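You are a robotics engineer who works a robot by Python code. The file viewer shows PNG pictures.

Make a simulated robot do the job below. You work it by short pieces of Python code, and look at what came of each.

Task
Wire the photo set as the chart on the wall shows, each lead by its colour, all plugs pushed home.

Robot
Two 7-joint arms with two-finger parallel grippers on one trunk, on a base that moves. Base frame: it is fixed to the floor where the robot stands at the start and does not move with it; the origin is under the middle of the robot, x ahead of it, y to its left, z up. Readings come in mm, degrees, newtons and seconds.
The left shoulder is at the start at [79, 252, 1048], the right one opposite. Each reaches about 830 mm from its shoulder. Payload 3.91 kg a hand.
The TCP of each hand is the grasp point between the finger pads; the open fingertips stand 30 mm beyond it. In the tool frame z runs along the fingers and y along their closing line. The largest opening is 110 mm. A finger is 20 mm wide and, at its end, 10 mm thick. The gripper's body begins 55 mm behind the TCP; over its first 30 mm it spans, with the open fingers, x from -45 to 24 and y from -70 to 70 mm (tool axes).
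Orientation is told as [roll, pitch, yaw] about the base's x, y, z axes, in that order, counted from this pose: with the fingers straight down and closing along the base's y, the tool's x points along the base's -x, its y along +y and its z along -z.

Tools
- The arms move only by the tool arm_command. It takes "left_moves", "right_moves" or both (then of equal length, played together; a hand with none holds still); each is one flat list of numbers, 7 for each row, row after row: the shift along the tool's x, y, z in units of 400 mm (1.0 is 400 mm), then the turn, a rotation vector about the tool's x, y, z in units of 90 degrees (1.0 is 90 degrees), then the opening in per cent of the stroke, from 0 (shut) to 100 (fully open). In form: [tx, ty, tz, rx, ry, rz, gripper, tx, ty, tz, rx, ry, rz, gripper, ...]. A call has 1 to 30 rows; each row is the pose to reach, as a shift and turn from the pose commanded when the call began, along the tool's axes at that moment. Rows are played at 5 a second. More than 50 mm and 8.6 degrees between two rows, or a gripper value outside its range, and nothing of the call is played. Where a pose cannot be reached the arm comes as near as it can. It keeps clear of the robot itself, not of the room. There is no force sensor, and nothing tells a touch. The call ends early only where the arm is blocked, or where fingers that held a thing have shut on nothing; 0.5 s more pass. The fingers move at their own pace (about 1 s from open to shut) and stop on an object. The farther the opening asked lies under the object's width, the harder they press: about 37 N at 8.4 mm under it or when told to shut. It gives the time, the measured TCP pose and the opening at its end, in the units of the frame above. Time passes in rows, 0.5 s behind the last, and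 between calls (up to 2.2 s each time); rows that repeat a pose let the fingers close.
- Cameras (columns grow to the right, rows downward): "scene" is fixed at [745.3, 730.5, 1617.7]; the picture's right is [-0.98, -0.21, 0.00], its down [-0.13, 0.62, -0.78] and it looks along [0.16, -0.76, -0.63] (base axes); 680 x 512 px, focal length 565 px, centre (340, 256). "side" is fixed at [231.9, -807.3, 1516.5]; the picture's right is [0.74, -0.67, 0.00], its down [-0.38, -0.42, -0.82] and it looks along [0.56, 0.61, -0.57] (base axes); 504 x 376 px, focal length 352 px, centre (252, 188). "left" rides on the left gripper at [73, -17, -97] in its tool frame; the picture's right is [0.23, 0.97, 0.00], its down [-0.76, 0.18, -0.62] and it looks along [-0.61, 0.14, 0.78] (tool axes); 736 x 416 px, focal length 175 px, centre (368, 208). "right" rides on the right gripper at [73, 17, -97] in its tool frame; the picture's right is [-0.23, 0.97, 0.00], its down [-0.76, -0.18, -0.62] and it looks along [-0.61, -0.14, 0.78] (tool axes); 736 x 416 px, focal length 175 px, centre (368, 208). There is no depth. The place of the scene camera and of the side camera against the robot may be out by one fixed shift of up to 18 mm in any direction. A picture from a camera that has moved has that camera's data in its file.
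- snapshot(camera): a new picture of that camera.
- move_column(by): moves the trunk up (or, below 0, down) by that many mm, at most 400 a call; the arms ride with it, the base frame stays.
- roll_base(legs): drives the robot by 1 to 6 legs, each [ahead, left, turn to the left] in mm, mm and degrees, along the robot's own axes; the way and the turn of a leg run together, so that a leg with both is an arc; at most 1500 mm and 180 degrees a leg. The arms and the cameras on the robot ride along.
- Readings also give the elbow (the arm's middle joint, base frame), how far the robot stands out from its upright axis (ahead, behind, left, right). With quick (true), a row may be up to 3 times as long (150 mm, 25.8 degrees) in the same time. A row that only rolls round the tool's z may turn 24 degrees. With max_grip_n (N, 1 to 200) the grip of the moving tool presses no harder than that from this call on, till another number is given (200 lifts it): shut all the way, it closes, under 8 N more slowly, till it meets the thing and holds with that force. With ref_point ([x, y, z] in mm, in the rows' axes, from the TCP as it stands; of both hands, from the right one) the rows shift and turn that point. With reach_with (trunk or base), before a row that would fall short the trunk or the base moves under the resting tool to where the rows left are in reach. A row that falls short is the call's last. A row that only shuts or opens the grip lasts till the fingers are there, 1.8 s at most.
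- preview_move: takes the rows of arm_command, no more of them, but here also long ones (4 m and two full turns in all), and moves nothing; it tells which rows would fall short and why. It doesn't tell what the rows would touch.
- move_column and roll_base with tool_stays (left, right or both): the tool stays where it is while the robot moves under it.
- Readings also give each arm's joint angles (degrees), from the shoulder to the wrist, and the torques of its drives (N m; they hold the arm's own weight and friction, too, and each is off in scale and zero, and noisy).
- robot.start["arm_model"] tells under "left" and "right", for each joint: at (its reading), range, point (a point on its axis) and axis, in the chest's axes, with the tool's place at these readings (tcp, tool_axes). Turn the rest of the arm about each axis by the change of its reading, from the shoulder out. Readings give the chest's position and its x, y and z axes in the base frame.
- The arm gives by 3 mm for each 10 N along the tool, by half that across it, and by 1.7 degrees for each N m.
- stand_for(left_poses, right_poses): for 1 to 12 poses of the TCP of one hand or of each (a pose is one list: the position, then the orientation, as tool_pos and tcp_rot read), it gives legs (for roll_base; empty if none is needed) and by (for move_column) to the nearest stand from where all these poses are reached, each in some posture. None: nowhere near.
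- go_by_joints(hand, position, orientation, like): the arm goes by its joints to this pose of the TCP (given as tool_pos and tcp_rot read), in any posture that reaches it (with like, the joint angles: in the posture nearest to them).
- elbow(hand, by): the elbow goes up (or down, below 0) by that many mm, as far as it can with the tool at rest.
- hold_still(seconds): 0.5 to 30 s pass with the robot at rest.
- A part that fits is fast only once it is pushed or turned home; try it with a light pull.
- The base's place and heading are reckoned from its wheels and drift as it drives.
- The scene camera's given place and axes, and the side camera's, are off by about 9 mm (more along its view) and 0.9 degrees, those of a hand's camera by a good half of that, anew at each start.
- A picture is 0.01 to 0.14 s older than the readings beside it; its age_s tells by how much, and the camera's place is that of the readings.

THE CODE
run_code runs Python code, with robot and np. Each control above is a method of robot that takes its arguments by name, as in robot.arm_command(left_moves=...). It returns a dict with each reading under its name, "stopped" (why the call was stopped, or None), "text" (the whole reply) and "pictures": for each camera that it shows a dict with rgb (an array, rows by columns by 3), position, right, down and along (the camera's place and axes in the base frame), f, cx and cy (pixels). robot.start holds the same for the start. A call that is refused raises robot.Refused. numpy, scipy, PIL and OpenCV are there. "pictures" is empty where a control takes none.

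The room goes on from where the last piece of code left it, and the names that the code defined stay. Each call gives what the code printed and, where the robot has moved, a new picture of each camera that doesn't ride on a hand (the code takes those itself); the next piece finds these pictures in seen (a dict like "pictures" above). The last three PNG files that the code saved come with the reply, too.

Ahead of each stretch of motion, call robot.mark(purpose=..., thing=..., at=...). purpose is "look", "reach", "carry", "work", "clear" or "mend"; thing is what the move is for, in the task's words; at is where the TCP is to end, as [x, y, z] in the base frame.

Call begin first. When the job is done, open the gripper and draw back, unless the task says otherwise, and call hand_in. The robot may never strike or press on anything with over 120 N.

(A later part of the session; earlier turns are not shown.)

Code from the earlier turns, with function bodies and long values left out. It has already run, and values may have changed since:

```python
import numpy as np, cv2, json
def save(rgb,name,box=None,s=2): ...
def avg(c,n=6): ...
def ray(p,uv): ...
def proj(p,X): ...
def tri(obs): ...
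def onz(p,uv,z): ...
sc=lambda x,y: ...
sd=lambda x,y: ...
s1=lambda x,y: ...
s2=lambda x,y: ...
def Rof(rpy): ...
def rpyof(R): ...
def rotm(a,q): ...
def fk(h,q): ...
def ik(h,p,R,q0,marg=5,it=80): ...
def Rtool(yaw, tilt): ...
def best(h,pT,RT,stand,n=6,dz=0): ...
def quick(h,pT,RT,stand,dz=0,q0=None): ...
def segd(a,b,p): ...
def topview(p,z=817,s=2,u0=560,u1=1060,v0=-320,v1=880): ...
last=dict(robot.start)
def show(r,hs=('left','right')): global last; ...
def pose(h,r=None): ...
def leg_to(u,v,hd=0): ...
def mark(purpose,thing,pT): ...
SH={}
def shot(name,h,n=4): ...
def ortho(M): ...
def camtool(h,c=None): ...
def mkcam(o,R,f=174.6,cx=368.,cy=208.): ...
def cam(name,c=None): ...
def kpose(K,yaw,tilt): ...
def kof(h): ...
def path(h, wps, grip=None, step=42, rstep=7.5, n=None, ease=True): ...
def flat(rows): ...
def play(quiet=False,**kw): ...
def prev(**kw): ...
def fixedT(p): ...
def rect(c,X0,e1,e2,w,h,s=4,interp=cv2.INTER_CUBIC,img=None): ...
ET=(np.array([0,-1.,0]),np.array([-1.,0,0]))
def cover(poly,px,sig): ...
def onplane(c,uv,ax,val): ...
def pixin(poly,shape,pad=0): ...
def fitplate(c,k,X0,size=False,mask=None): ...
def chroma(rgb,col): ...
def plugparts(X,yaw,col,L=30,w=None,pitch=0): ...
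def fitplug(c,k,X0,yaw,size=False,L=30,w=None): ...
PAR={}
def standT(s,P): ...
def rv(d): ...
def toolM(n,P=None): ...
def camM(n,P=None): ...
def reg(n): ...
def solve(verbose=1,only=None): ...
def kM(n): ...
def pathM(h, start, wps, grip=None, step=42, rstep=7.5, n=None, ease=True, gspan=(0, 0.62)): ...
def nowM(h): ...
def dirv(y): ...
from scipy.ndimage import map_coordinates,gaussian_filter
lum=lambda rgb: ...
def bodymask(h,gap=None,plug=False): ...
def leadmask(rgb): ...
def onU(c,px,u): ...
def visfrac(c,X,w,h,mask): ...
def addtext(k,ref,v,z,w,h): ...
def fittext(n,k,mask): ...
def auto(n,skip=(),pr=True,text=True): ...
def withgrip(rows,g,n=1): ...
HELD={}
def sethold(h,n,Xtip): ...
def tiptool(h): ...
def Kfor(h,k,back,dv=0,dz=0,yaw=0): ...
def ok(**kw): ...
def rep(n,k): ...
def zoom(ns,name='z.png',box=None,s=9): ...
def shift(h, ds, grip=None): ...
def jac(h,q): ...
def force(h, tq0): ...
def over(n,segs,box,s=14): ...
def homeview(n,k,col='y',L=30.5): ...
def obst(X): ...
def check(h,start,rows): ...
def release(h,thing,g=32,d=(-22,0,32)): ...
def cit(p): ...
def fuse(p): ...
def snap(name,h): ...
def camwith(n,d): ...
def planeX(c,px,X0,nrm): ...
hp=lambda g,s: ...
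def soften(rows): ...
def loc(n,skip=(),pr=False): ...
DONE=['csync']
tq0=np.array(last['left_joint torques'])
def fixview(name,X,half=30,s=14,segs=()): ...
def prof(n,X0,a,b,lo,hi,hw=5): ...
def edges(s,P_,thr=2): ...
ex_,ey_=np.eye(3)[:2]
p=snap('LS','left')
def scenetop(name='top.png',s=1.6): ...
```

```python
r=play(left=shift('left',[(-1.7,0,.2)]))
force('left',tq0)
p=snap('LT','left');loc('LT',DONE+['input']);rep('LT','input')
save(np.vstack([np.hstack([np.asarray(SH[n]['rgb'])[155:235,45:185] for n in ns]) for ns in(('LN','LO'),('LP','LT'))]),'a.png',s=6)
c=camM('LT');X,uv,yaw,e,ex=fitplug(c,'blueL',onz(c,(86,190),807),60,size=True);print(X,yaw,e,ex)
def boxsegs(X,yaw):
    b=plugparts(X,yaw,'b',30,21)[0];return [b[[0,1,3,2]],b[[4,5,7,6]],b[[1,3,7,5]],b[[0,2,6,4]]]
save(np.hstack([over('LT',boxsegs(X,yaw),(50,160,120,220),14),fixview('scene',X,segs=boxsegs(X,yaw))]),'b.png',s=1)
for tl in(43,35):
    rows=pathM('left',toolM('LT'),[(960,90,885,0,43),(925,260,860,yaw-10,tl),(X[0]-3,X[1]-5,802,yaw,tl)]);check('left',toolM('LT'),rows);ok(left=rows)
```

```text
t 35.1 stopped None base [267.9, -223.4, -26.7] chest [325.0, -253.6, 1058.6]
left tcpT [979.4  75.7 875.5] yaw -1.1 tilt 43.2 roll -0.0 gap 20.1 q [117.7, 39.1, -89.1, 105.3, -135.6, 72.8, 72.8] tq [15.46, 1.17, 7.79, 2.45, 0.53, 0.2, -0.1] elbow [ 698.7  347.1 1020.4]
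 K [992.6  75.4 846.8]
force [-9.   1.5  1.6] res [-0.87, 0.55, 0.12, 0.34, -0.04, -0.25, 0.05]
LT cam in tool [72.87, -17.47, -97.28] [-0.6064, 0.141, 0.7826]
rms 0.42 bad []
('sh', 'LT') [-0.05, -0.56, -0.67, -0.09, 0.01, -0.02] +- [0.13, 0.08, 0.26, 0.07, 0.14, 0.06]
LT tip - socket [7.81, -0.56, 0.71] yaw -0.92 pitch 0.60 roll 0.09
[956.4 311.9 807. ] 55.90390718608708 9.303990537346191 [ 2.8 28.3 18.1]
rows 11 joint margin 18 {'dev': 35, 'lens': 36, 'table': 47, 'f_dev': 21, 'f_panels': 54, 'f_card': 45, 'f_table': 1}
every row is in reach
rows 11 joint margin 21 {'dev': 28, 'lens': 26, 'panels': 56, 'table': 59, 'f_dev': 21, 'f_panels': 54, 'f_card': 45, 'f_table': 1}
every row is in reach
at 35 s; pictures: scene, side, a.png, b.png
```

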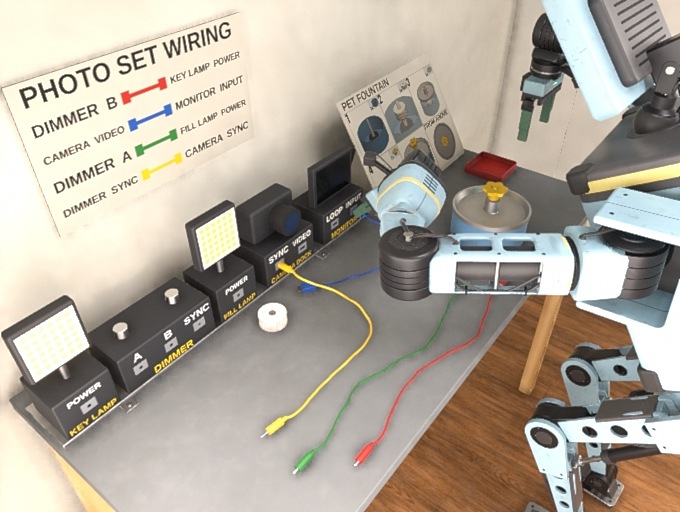

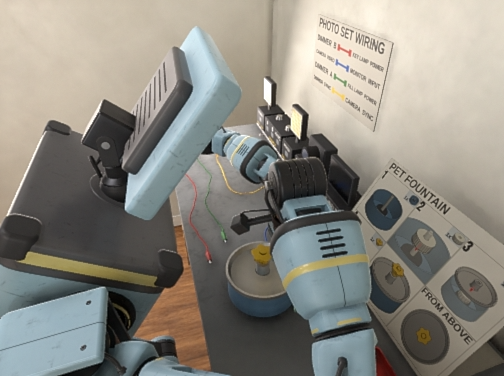

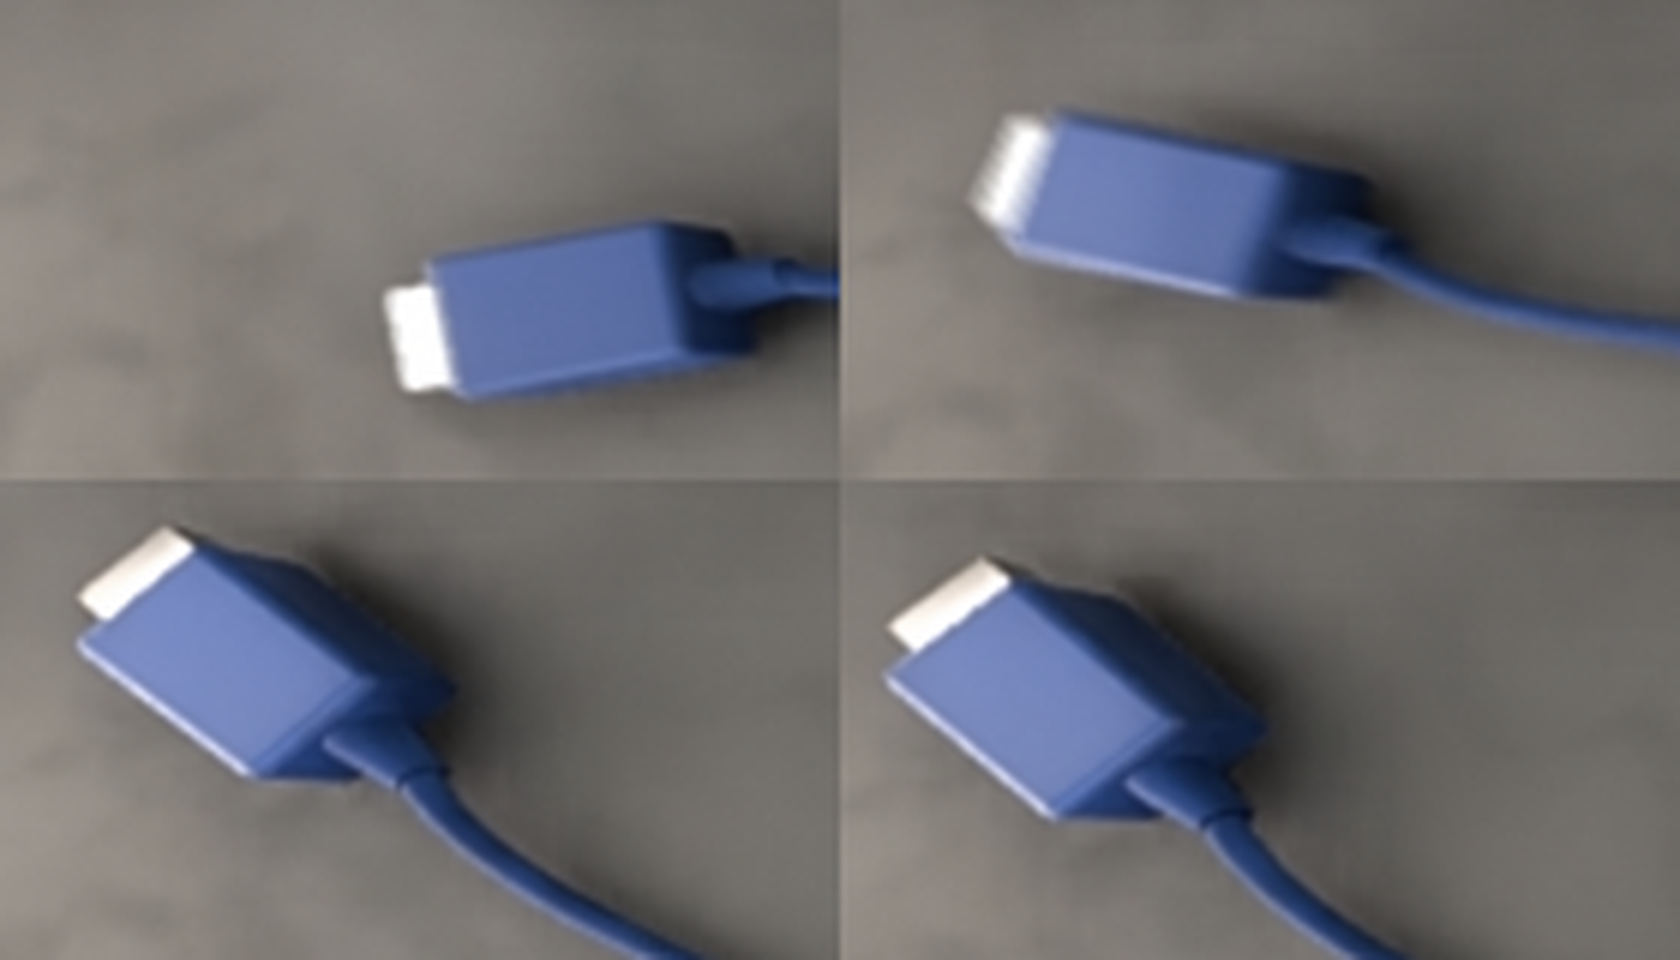

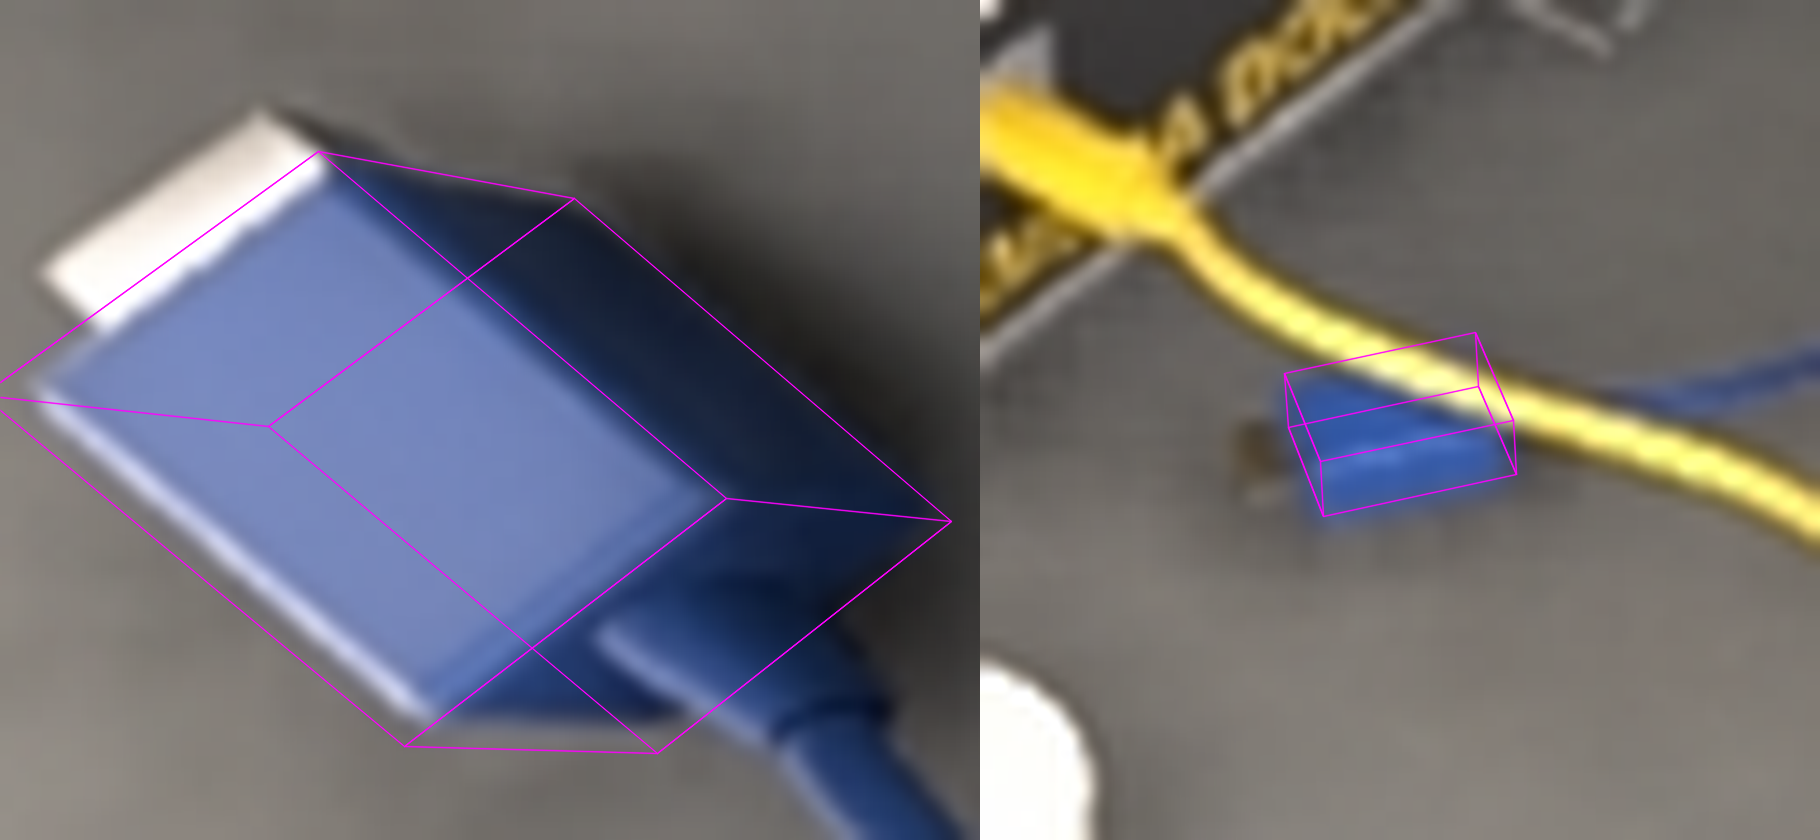

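```python
DONE.append('input')
Xb,yb=X.copy(),yaw
release('left','blue lead plug in MONITOR INPUT',g=35)
Kg=Xb-5*dirv(yb);mark('reach','blue lead, left plug',kpose((Kg[0],Kg[1],802),yb,43)[0])
Kp=Kg-28*dirv(yb)
rows=pathM('left',nowM('left'),[(945,130,890,15,43),(Kp[0],Kp[1],832,yb,43)]);check('left',nowM('left'),rows)
r=play(left=soften(rows))
p=snap('LU','left');loc('LU',DONE,True);save(p['rgb'],'left.png')
c=camM('LU');X,uv,yaw,e,ex=fitplug(c,'blueL',Xb,yb,size=True);print(X,yaw,e,ex,kM('LU'))
save(rect(c,X,dirv(yaw),dirv(yaw-90),80,40,14),'pl.png',s=1)
```

```text
t 36.4 stopped None base [267.7, -223.3, -26.7] chest [324.5, -254.3, 1059.2]
left tcpT [951.8  75.6 908.3] yaw -1.1 tilt 42.6 roll -0.1 gap 38.9 q [121.6, 41.0, -88.1, 111.2, -131.3, 77.5, 73.9] tq [16.72, 1.15, 8.86, -0.41, -0.48, -0.24, -0.19] elbow [ 697.5  357.4 1044.5]
 K [964.7  75.4 879.4]
rows 9 joint margin 18 {'dev': 54, 'lens': 58, 'f_dev': 41, 'f_lens': 58, 'f_table': 31}
t 39.0 stopped None base [267.7, -223.3, -26.7] chest [324.6, -254.3, 1058.7]
left tcpT [932.  274.4 858.1] yaw 55.9 tilt 42.9 roll 0.4 gap 38.9 q [116.5, 50.4, -89.7, 104.4, -135.9, 100.9, 108.1] tq [16.29, 2.57, 8.47, 0.53, -0.43, 0.36, -0.22] elbow [ 660.   398.8 1021.6]
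 K [939.5 285.1 829.3]
LU cam in tool [73.57, -16.02, -98.05] [-0.6078, 0.142, 0.7813]
LU [('video', [0.3, -0.5], 8), ('tVIDEO', [0.2, -0.5], 0.17), ('tDOCK', [0.2, -0.8], 0.29), ('tSYNCc', [0.5, -0.4], 0.1), ('tCAM', [0.4, -0.6], 0.91)]
rms 0.27 bad []
('sh', 'LU') [0.38, -0.32, 0.06, -0.02, -0.02, 0.01] +- [0.16, 0.18, 0.22, 0.1, 0.12, 0.11]
[956.5 313.4 807. ] 55.83755121156944 5.405119739464993 [ 1.4 27.8 21. ] (array([940.2, 284.5, 830. ]), np.float64(56.059804981248924), np.float64(42.89108387684826))
at 39 s; pictures: scene, side, left.png, pl.png
```

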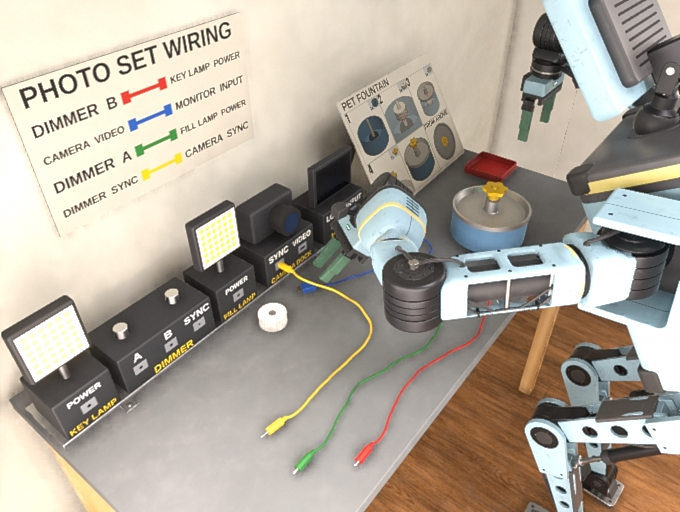

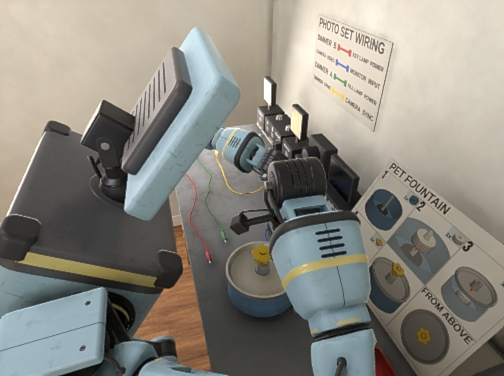

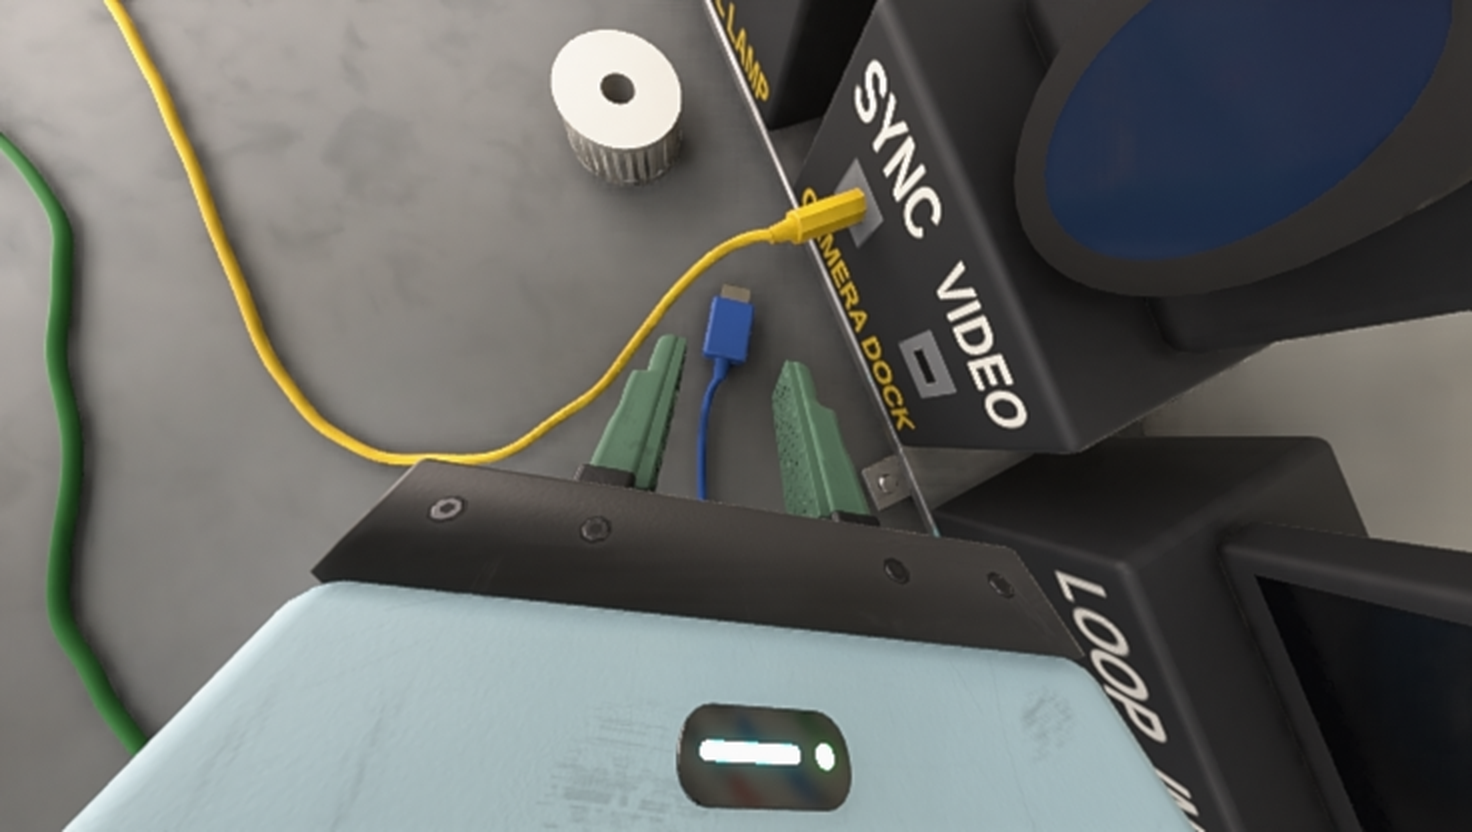

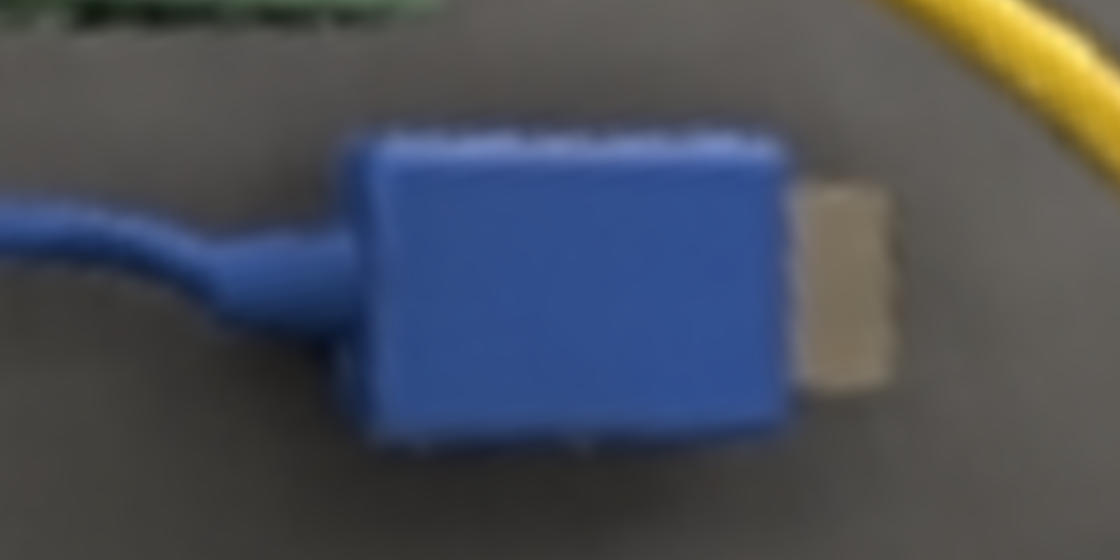

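```python
Xb,yb=X.copy(),yaw
Kg=Xb-5*dirv(yb)
rows=pathM('left',toolM('LU'),[(Kg[0],Kg[1],801.3,yb,43)],grip=32,n=4)
r=play(left=withgrip(rows,0))
p=snap('LV','left');loc('LV',DONE,True);save(p['rgb'],'left.png');print(kM('LV'))
c=camM('LV')
save(rect(c,Xb,dirv(yb),dirv(yb-90),80,40,14),'pl.png',s=1)
print(edges(*prof('LV',np.r_[Xb[:2],812.3],dirv(yb),dirv(yb+90),-18,30),8))
print(edges(*prof('LV',np.r_[Xb[:2],807]+21*dirv(yb),dirv(yb+90),dirv(yb),-12,12,1.5),8))
```

```text
t 40.7 stopped None base [267.7, -223.3, -26.7] chest [324.6, -254.3, 1058.7]
left tcpT [945.  299.3 831.2] yaw 56.0 tilt 43.1 roll -0.1 gap 19.3 q [113.9, 51.3, -90.7, 99.8, -138.4, 95.5, 106.0] tq [15.85, 2.93, 7.8, 0.31, -0.41, 0.26, -0.14] elbow [ 652.7  405.2 1009.8]
 K [952.4 310.2 802.5]
LV cam in tool [72.66, -16.28, -97.01] [-0.6061, 0.1399, 0.783]
LV [('video', [0.6, -0.2], 8), ('tVIDEO', [0.5, -0.2], 0.2), ('tDOCK', [0.5, -0.4], 0.3), ('tSYNCc', [1.0, -0.3], 0.18), ('tCAM', [0.9, -0.6], 0.91)]
rms 0.38 bad []
('sh', 'LV') [0.54, -0.63, -0.21, 0.04, 0.04, -0.07] +- [0.13, 0.13, 0.15, 0.09, 0.11, 0.11]
(array([953. , 309.4, 802.2]), np.float64(56.08782463513599), np.float64(43.11120106835056))
[(-15.9, 10.2), (14.4, 36.3), (21.8, -28.8)]
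[(-6.4, 50.7), (7.9, -37.1)]
at 41 s; pictures: scene, side, left.png, pl.png
```

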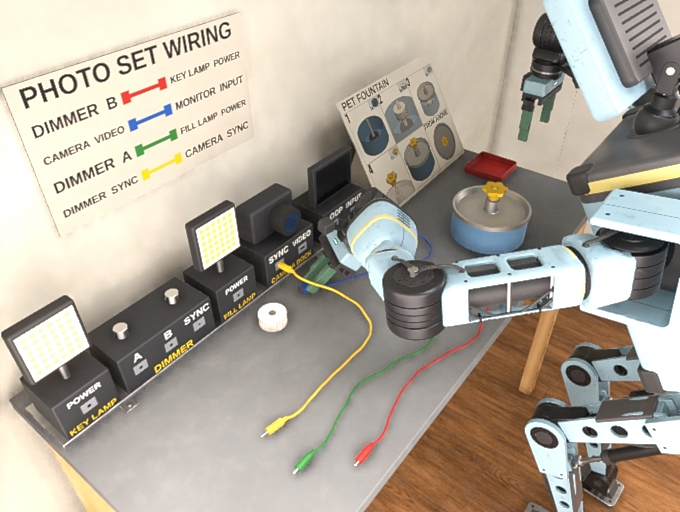

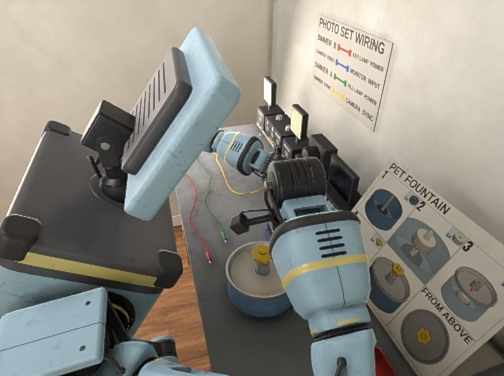

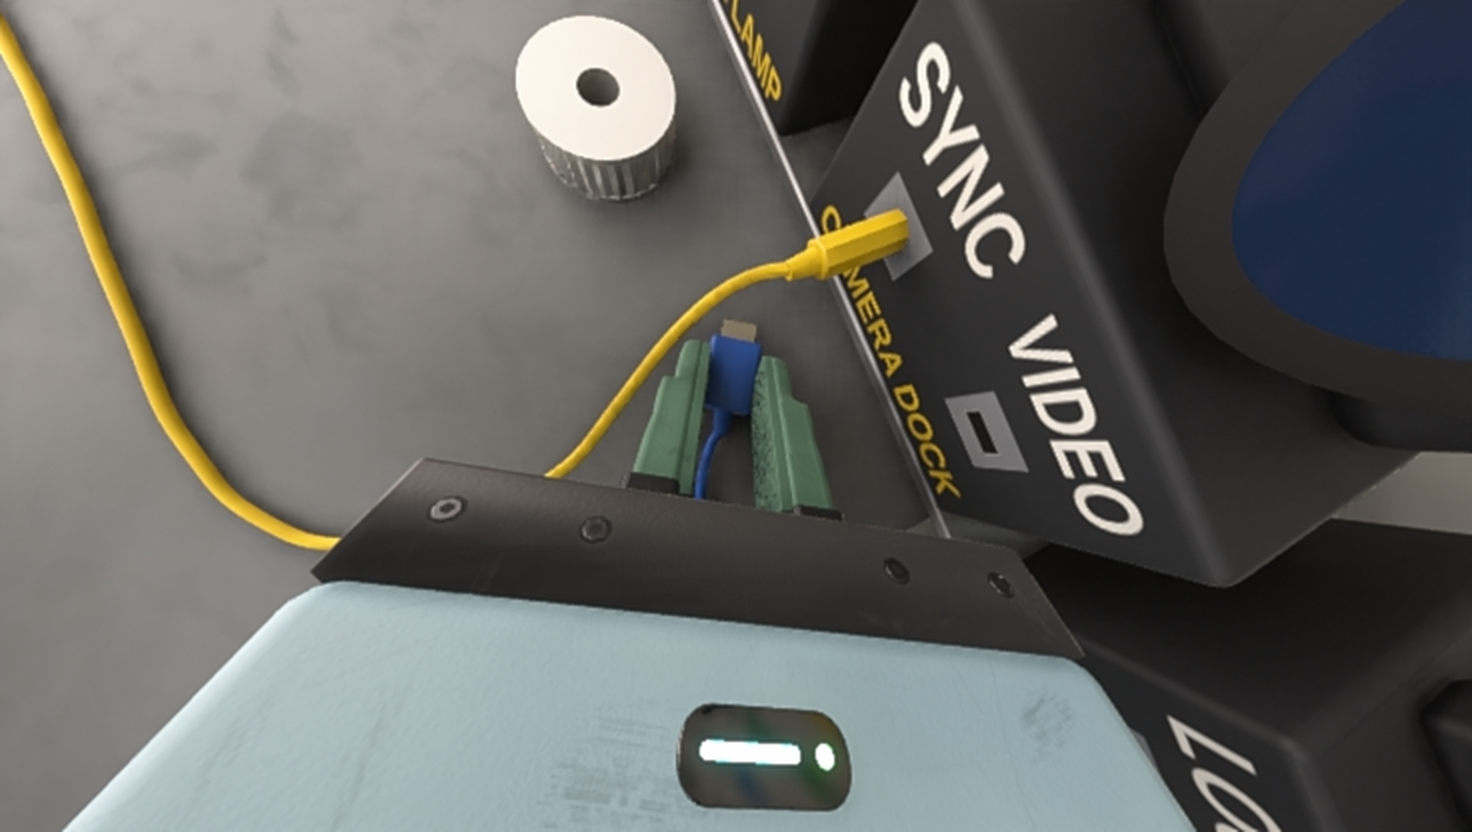

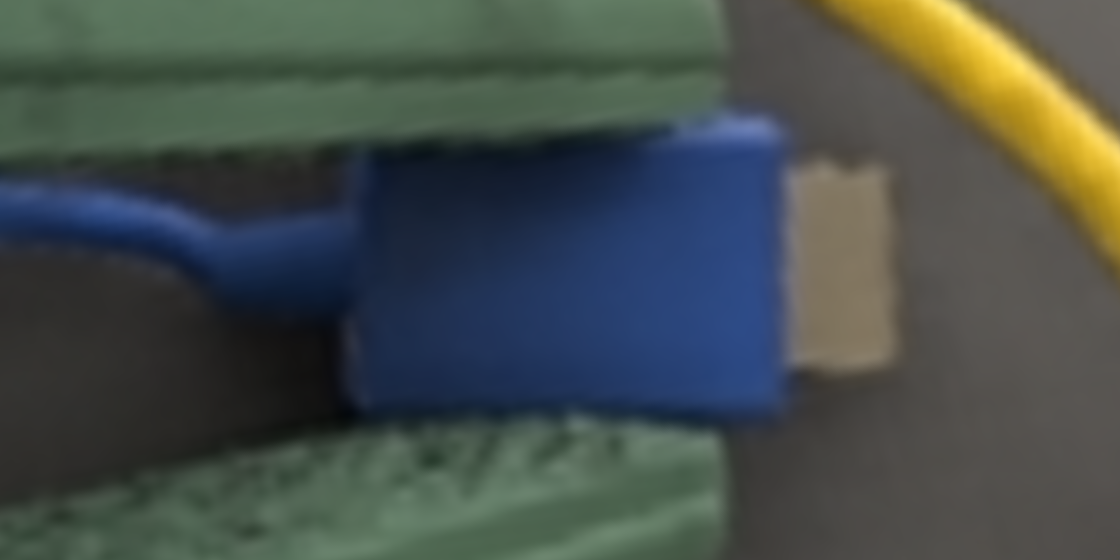

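```python
sethold('left','LV',Xb+23.1*dirv(yb)+.9*dirv(yb+90));HELD['left']=(*HELD['left'],-0.6);print(tiptool('left'))
w=Kfor('left','video',-8,yaw=-.5);mark('carry','blue lead plug to CAMERA VIDEO',kpose(w[:3],*w[3:])[0])
w=Kfor('left','video',7,yaw=-.5);K=kM('LV')[0]
rows=pathM('left',toolM('LV'),[(K[0]-9,K[1]-20,822,50,43.1),(950,263,844,12,43.1),w],rstep=7);check('left',toolM('LV'),rows)
r=play(left=soften(rows));tq0=np.array(last['left_joint torques'])
p=snap('LW','left');loc('LW',DONE,True);rep('LW','video');save(p['rgb'],'left.png');zoom(['LV','LW'],s=11)
```

```text
(array([13.8, -0.1, 46.5]), np.float64(43.11120106835056))
rows 10 joint margin 20 {'dev': 44, 'lens': 47, 'table': 59, 'f_dev': 21, 'f_lens': 44, 'f_table': 13}
t 44.0 stopped None base [267.7, -223.3, -26.7] chest [324.5, -254.3, 1058.9]
left tcpT [967.5 261.4 872.3] yaw -1.2 tilt 43.1 roll -0.1 gap 19.2 q [119.4, 64.6, -91.5, 107.0, -126.5, 56.1, 53.7] tq [13.61, 1.97, 8.91, -0.31, -0.31, -0.51, -0.08] elbow [ 596.6  450.8 1038.1]
 K [980.7 261.1 843.6]
LW cam in tool [74.02, -16.66, -98.34] [-0.6068, 0.1428, 0.7819]
LW [('loop', [-1.8, -3.1], 7), ('video', [0.2, -2.2], 9), ('fill', [1.3, -1.2], 9), ('tINPUT', [-3.4, -2.9], 0.58), ('tLOOP', [-1.6, -2.5], 0.43), ('tVIDEO', [0.1, -2.0], 0.34), ('tMON', [-2.4, -4.0], 0.57), ('tDOCK', [0.2, -3.2], 0.79), ('tSYNCc', [0.9, -1.6], 0.24), ('tCAM', [4.3, -5.9], 0.95), ('tFILL', [1.4, -1.5], 0.71)]
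rms 0.41 bad []
('sh', 'LW') [0.73, -0.44, 0.52, -0.04, -0.01, 0.12] +- [0.08, 0.08, 0.14, 0.04, 0.13, 0.04]
LW tip - socket [-7.29, -0.24, -0.53] yaw -0.92 pitch 0.00 roll -0.03
at 44 s; pictures: scene, side, left.png, z.png
```

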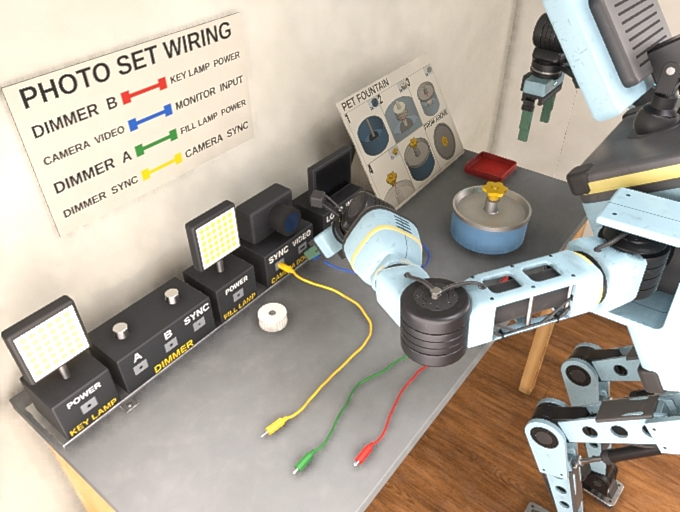

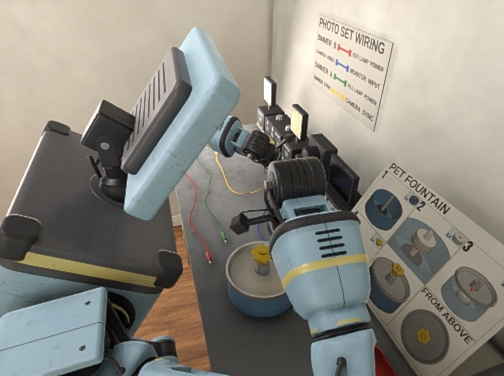

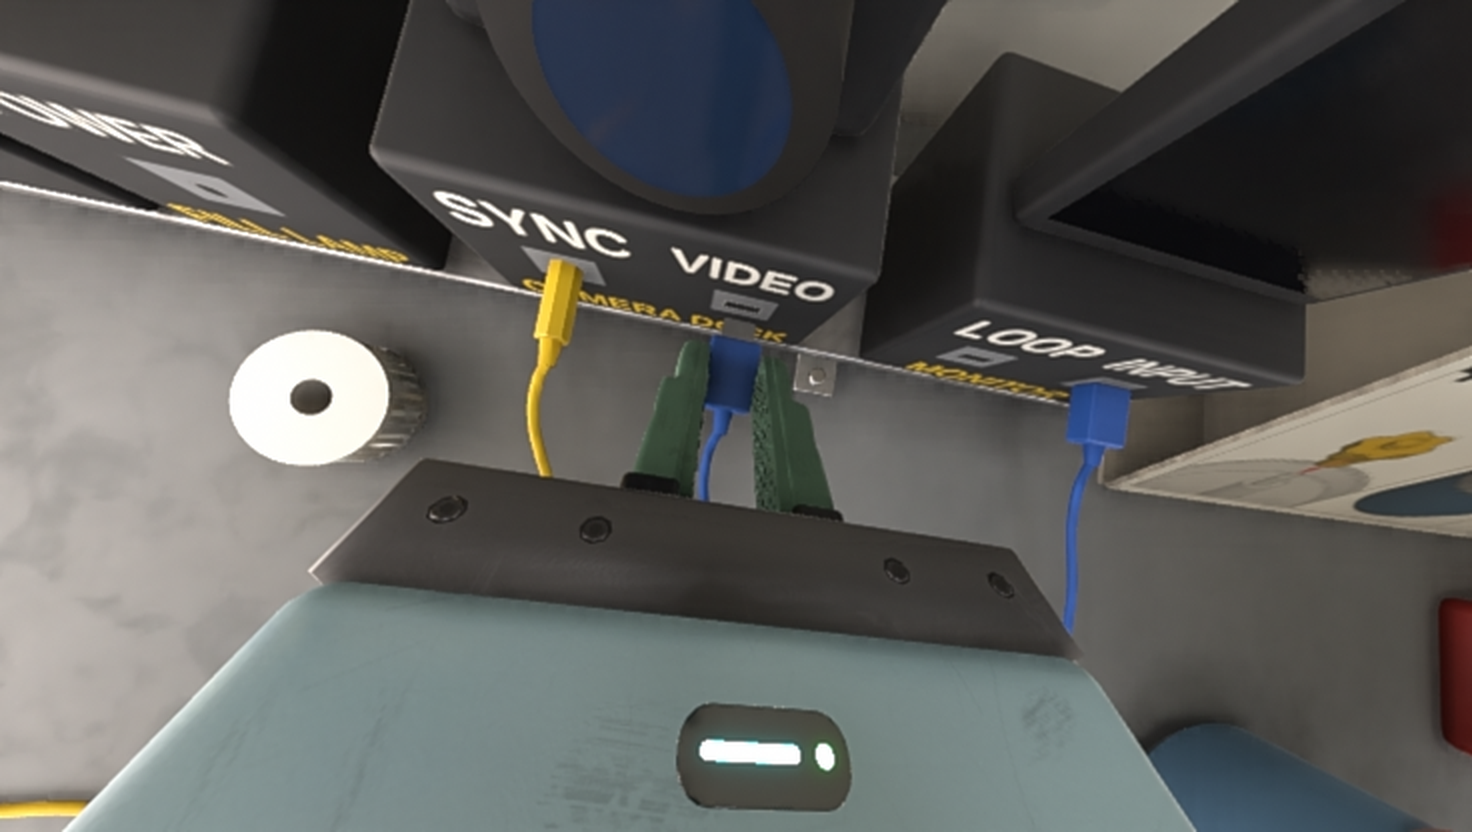

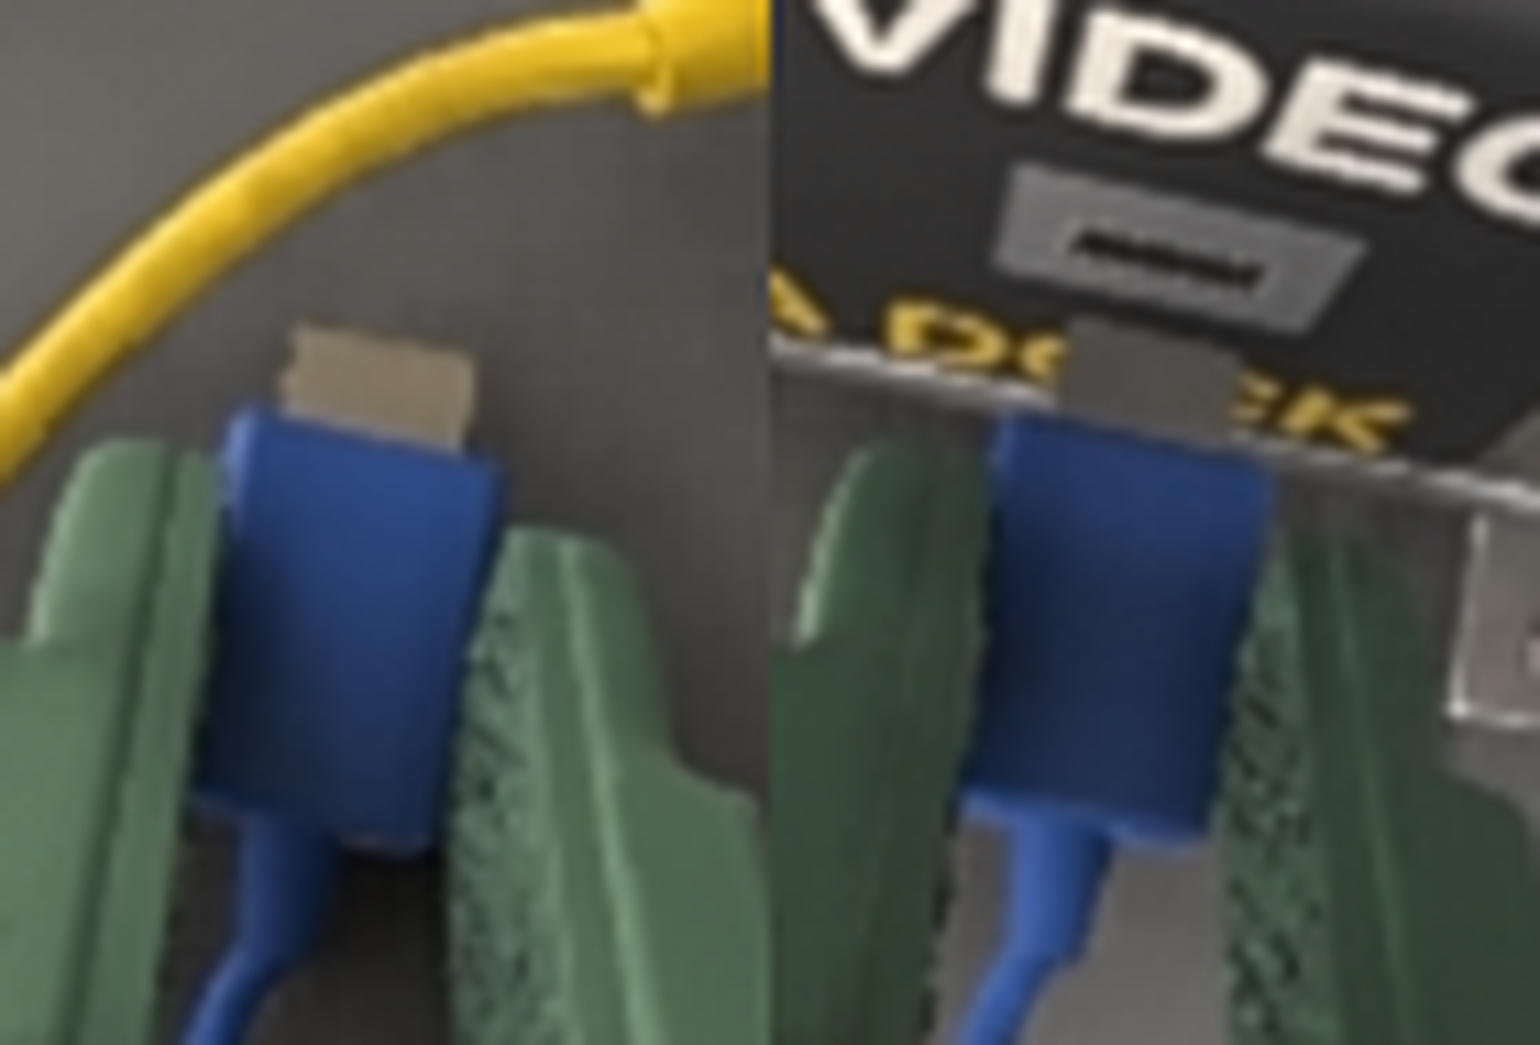

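```python
w=Kfor('left','video',-8,yaw=-.5);mark('work','blue lead plug into CAMERA VIDEO',kpose(w[:3],*w[3:])[0])
r=play(left=shift('left',[(3.5,.2,.3),(6.5,.2,.3),(9,.2,.3),(12,.2,.1)]))
force('left',tq0)
p=snap('LX','left');loc('LX',DONE+['video']);rep('LX','video');zoom(['LW','LX'],s=11)
```

```text
t 45.0 stopped None base [267.6, -223.3, -26.7] chest [322.8, -253.8, 1058.8]
left tcpT [975.7 262.1 875.2] yaw -1.3 tilt 42.8 roll 0.1 gap 19.2 q [119.4, 63.3, -91.1, 104.7, -125.3, 55.7, 52.2] tq [14.44, 0.79, 9.47, -1.88, -0.84, -0.55, -0.13] elbow [ 598.6  444.8 1037.2]
 K [988.7 261.7 846.4]
force [ 6.5  0.1 -1.6] res [0.5, -0.64, 0.22, -0.27, 0.03, 0.41, -0.05]
LX cam in tool [73.74, -17.18, -95.98] [-0.6044, 0.1406, 0.7841]
rms 0.37 bad []
('sh', 'LX') [0.66, -0.76, -0.14, -0.05, -0.03, 0.03] +- [0.08, 0.08, 0.13, 0.04, 0.13, 0.04]
LX tip - socket [1.39, 0.24, 0.63] yaw -1.04 pitch -0.28 roll 0.12
at 45 s; pictures: scene, side, z.png
```

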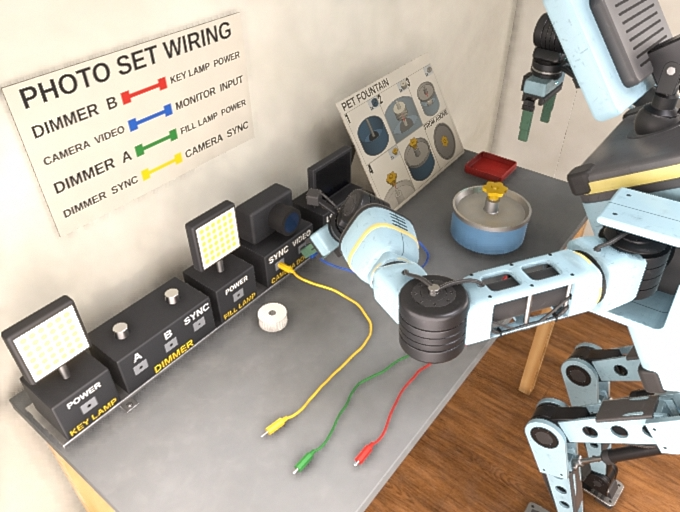

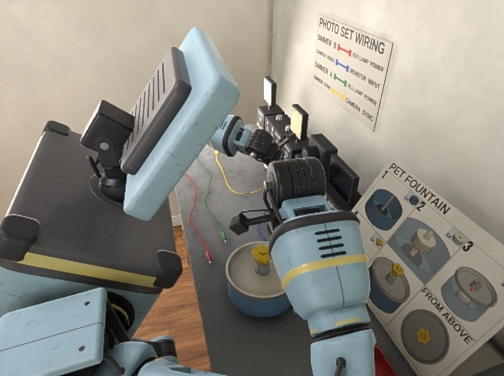

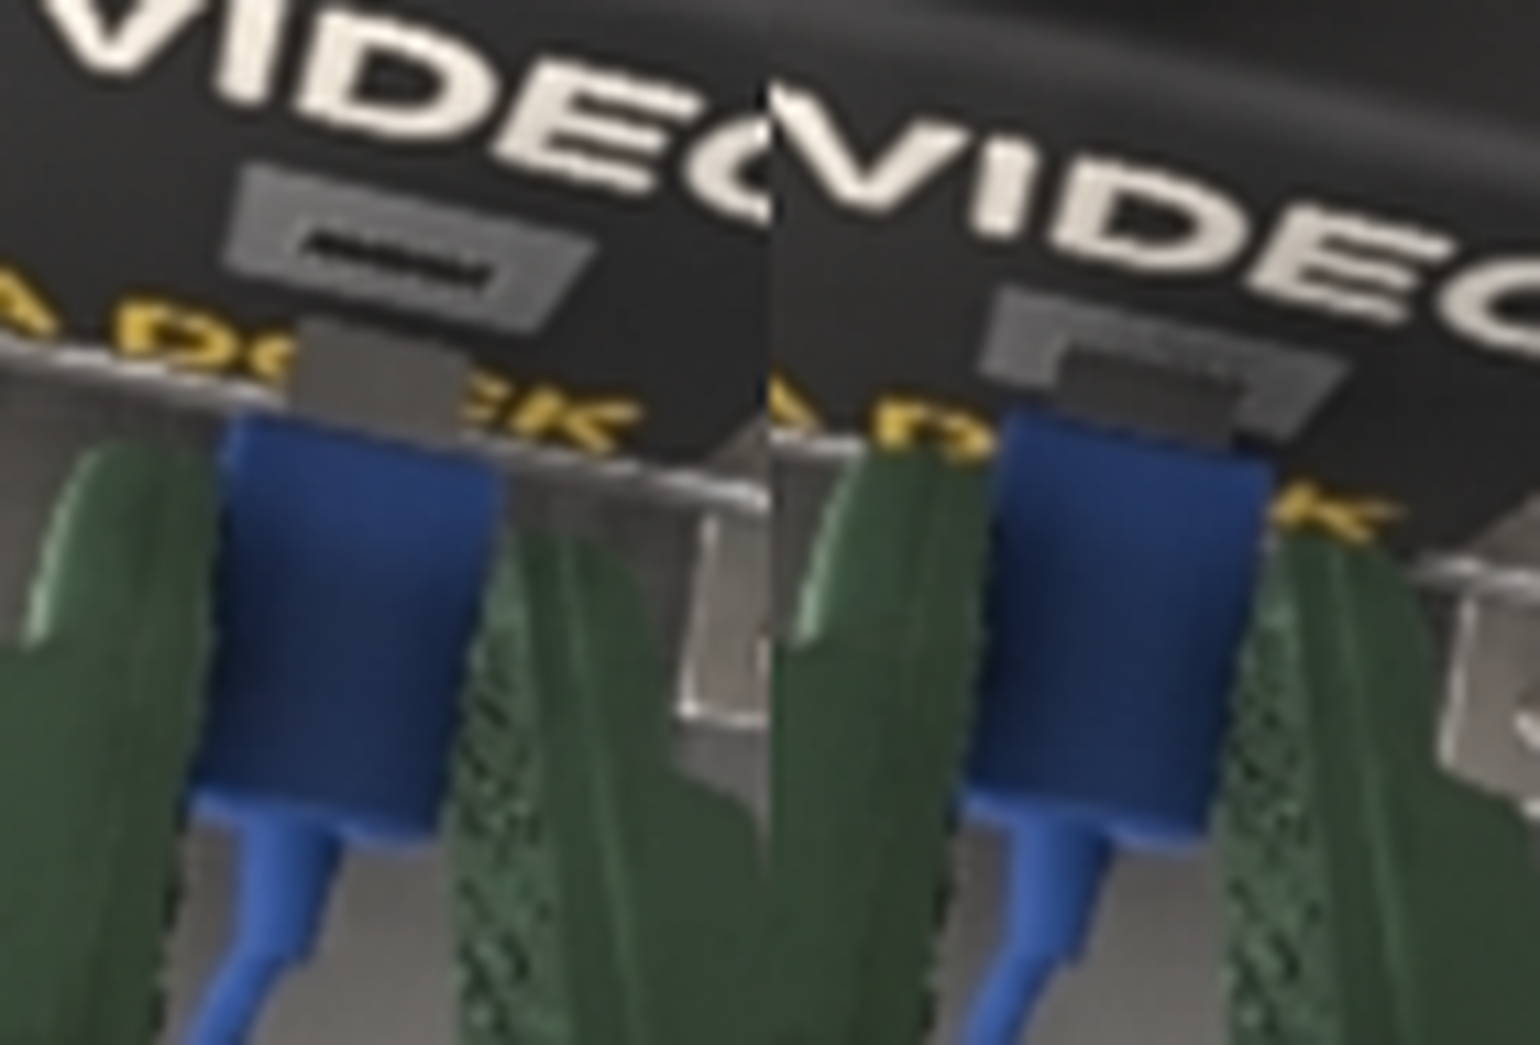

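```python
r=play(left=shift('left',[(2.5,0,-.3),(5,0,-.5),(7.5,0,-.7),(10,0,-1.0),(12,0,-1.3)]))
force('left',tq0)
p=snap('LY','left');loc('LY',DONE+['video']);rep('LY','video');zoom(['LX','LY'],s=11)
print(edges(*prof('LY',PAR['lm','video']+[0,0,5.5],ex_,ey_,-35,4),5))
```

```text
t 46.2 stopped None base [267.6, -223.3, -26.7] chest [321.2, -252.0, 1058.4]
left tcpT [983.5 260.3 876. ] yaw -1.0 tilt 42.5 roll 0.1 gap 19.2 q [119.4, 61.9, -90.9, 102.4, -124.2, 56.0, 51.2] tq [16.8, -1.04, 10.07, -4.2, -2.19, -2.06, -0.29] elbow [ 604.8  445.  1033.5]
 K [996.4 260.1 847.1]
force [21.8 -0.6 -4.9] res [1.73, -0.52, -0.33, -0.12, -0.05, 0.31, -0.21]
LY cam in tool [72.72, -17.95, -95.88] [-0.6084, 0.1411, 0.7809]
rms 0.21 bad []
('sh', 'LY') [0.07, 0.05, -0.39, -0.03, 0.03, -0.04] +- [0.09, 0.11, 0.13, 0.04, 0.14, 0.04]
LY tip - socket [8.11, -0.16, 0.58] yaw -0.82 pitch -0.64 roll 0.11
[(-30.8, 8.6), (-28.5, -21.3), (-1.7, -9.3), (-0.3, 28.2), (1.6, -32.1)]
at 46 s; pictures: scene, side, z.png
```

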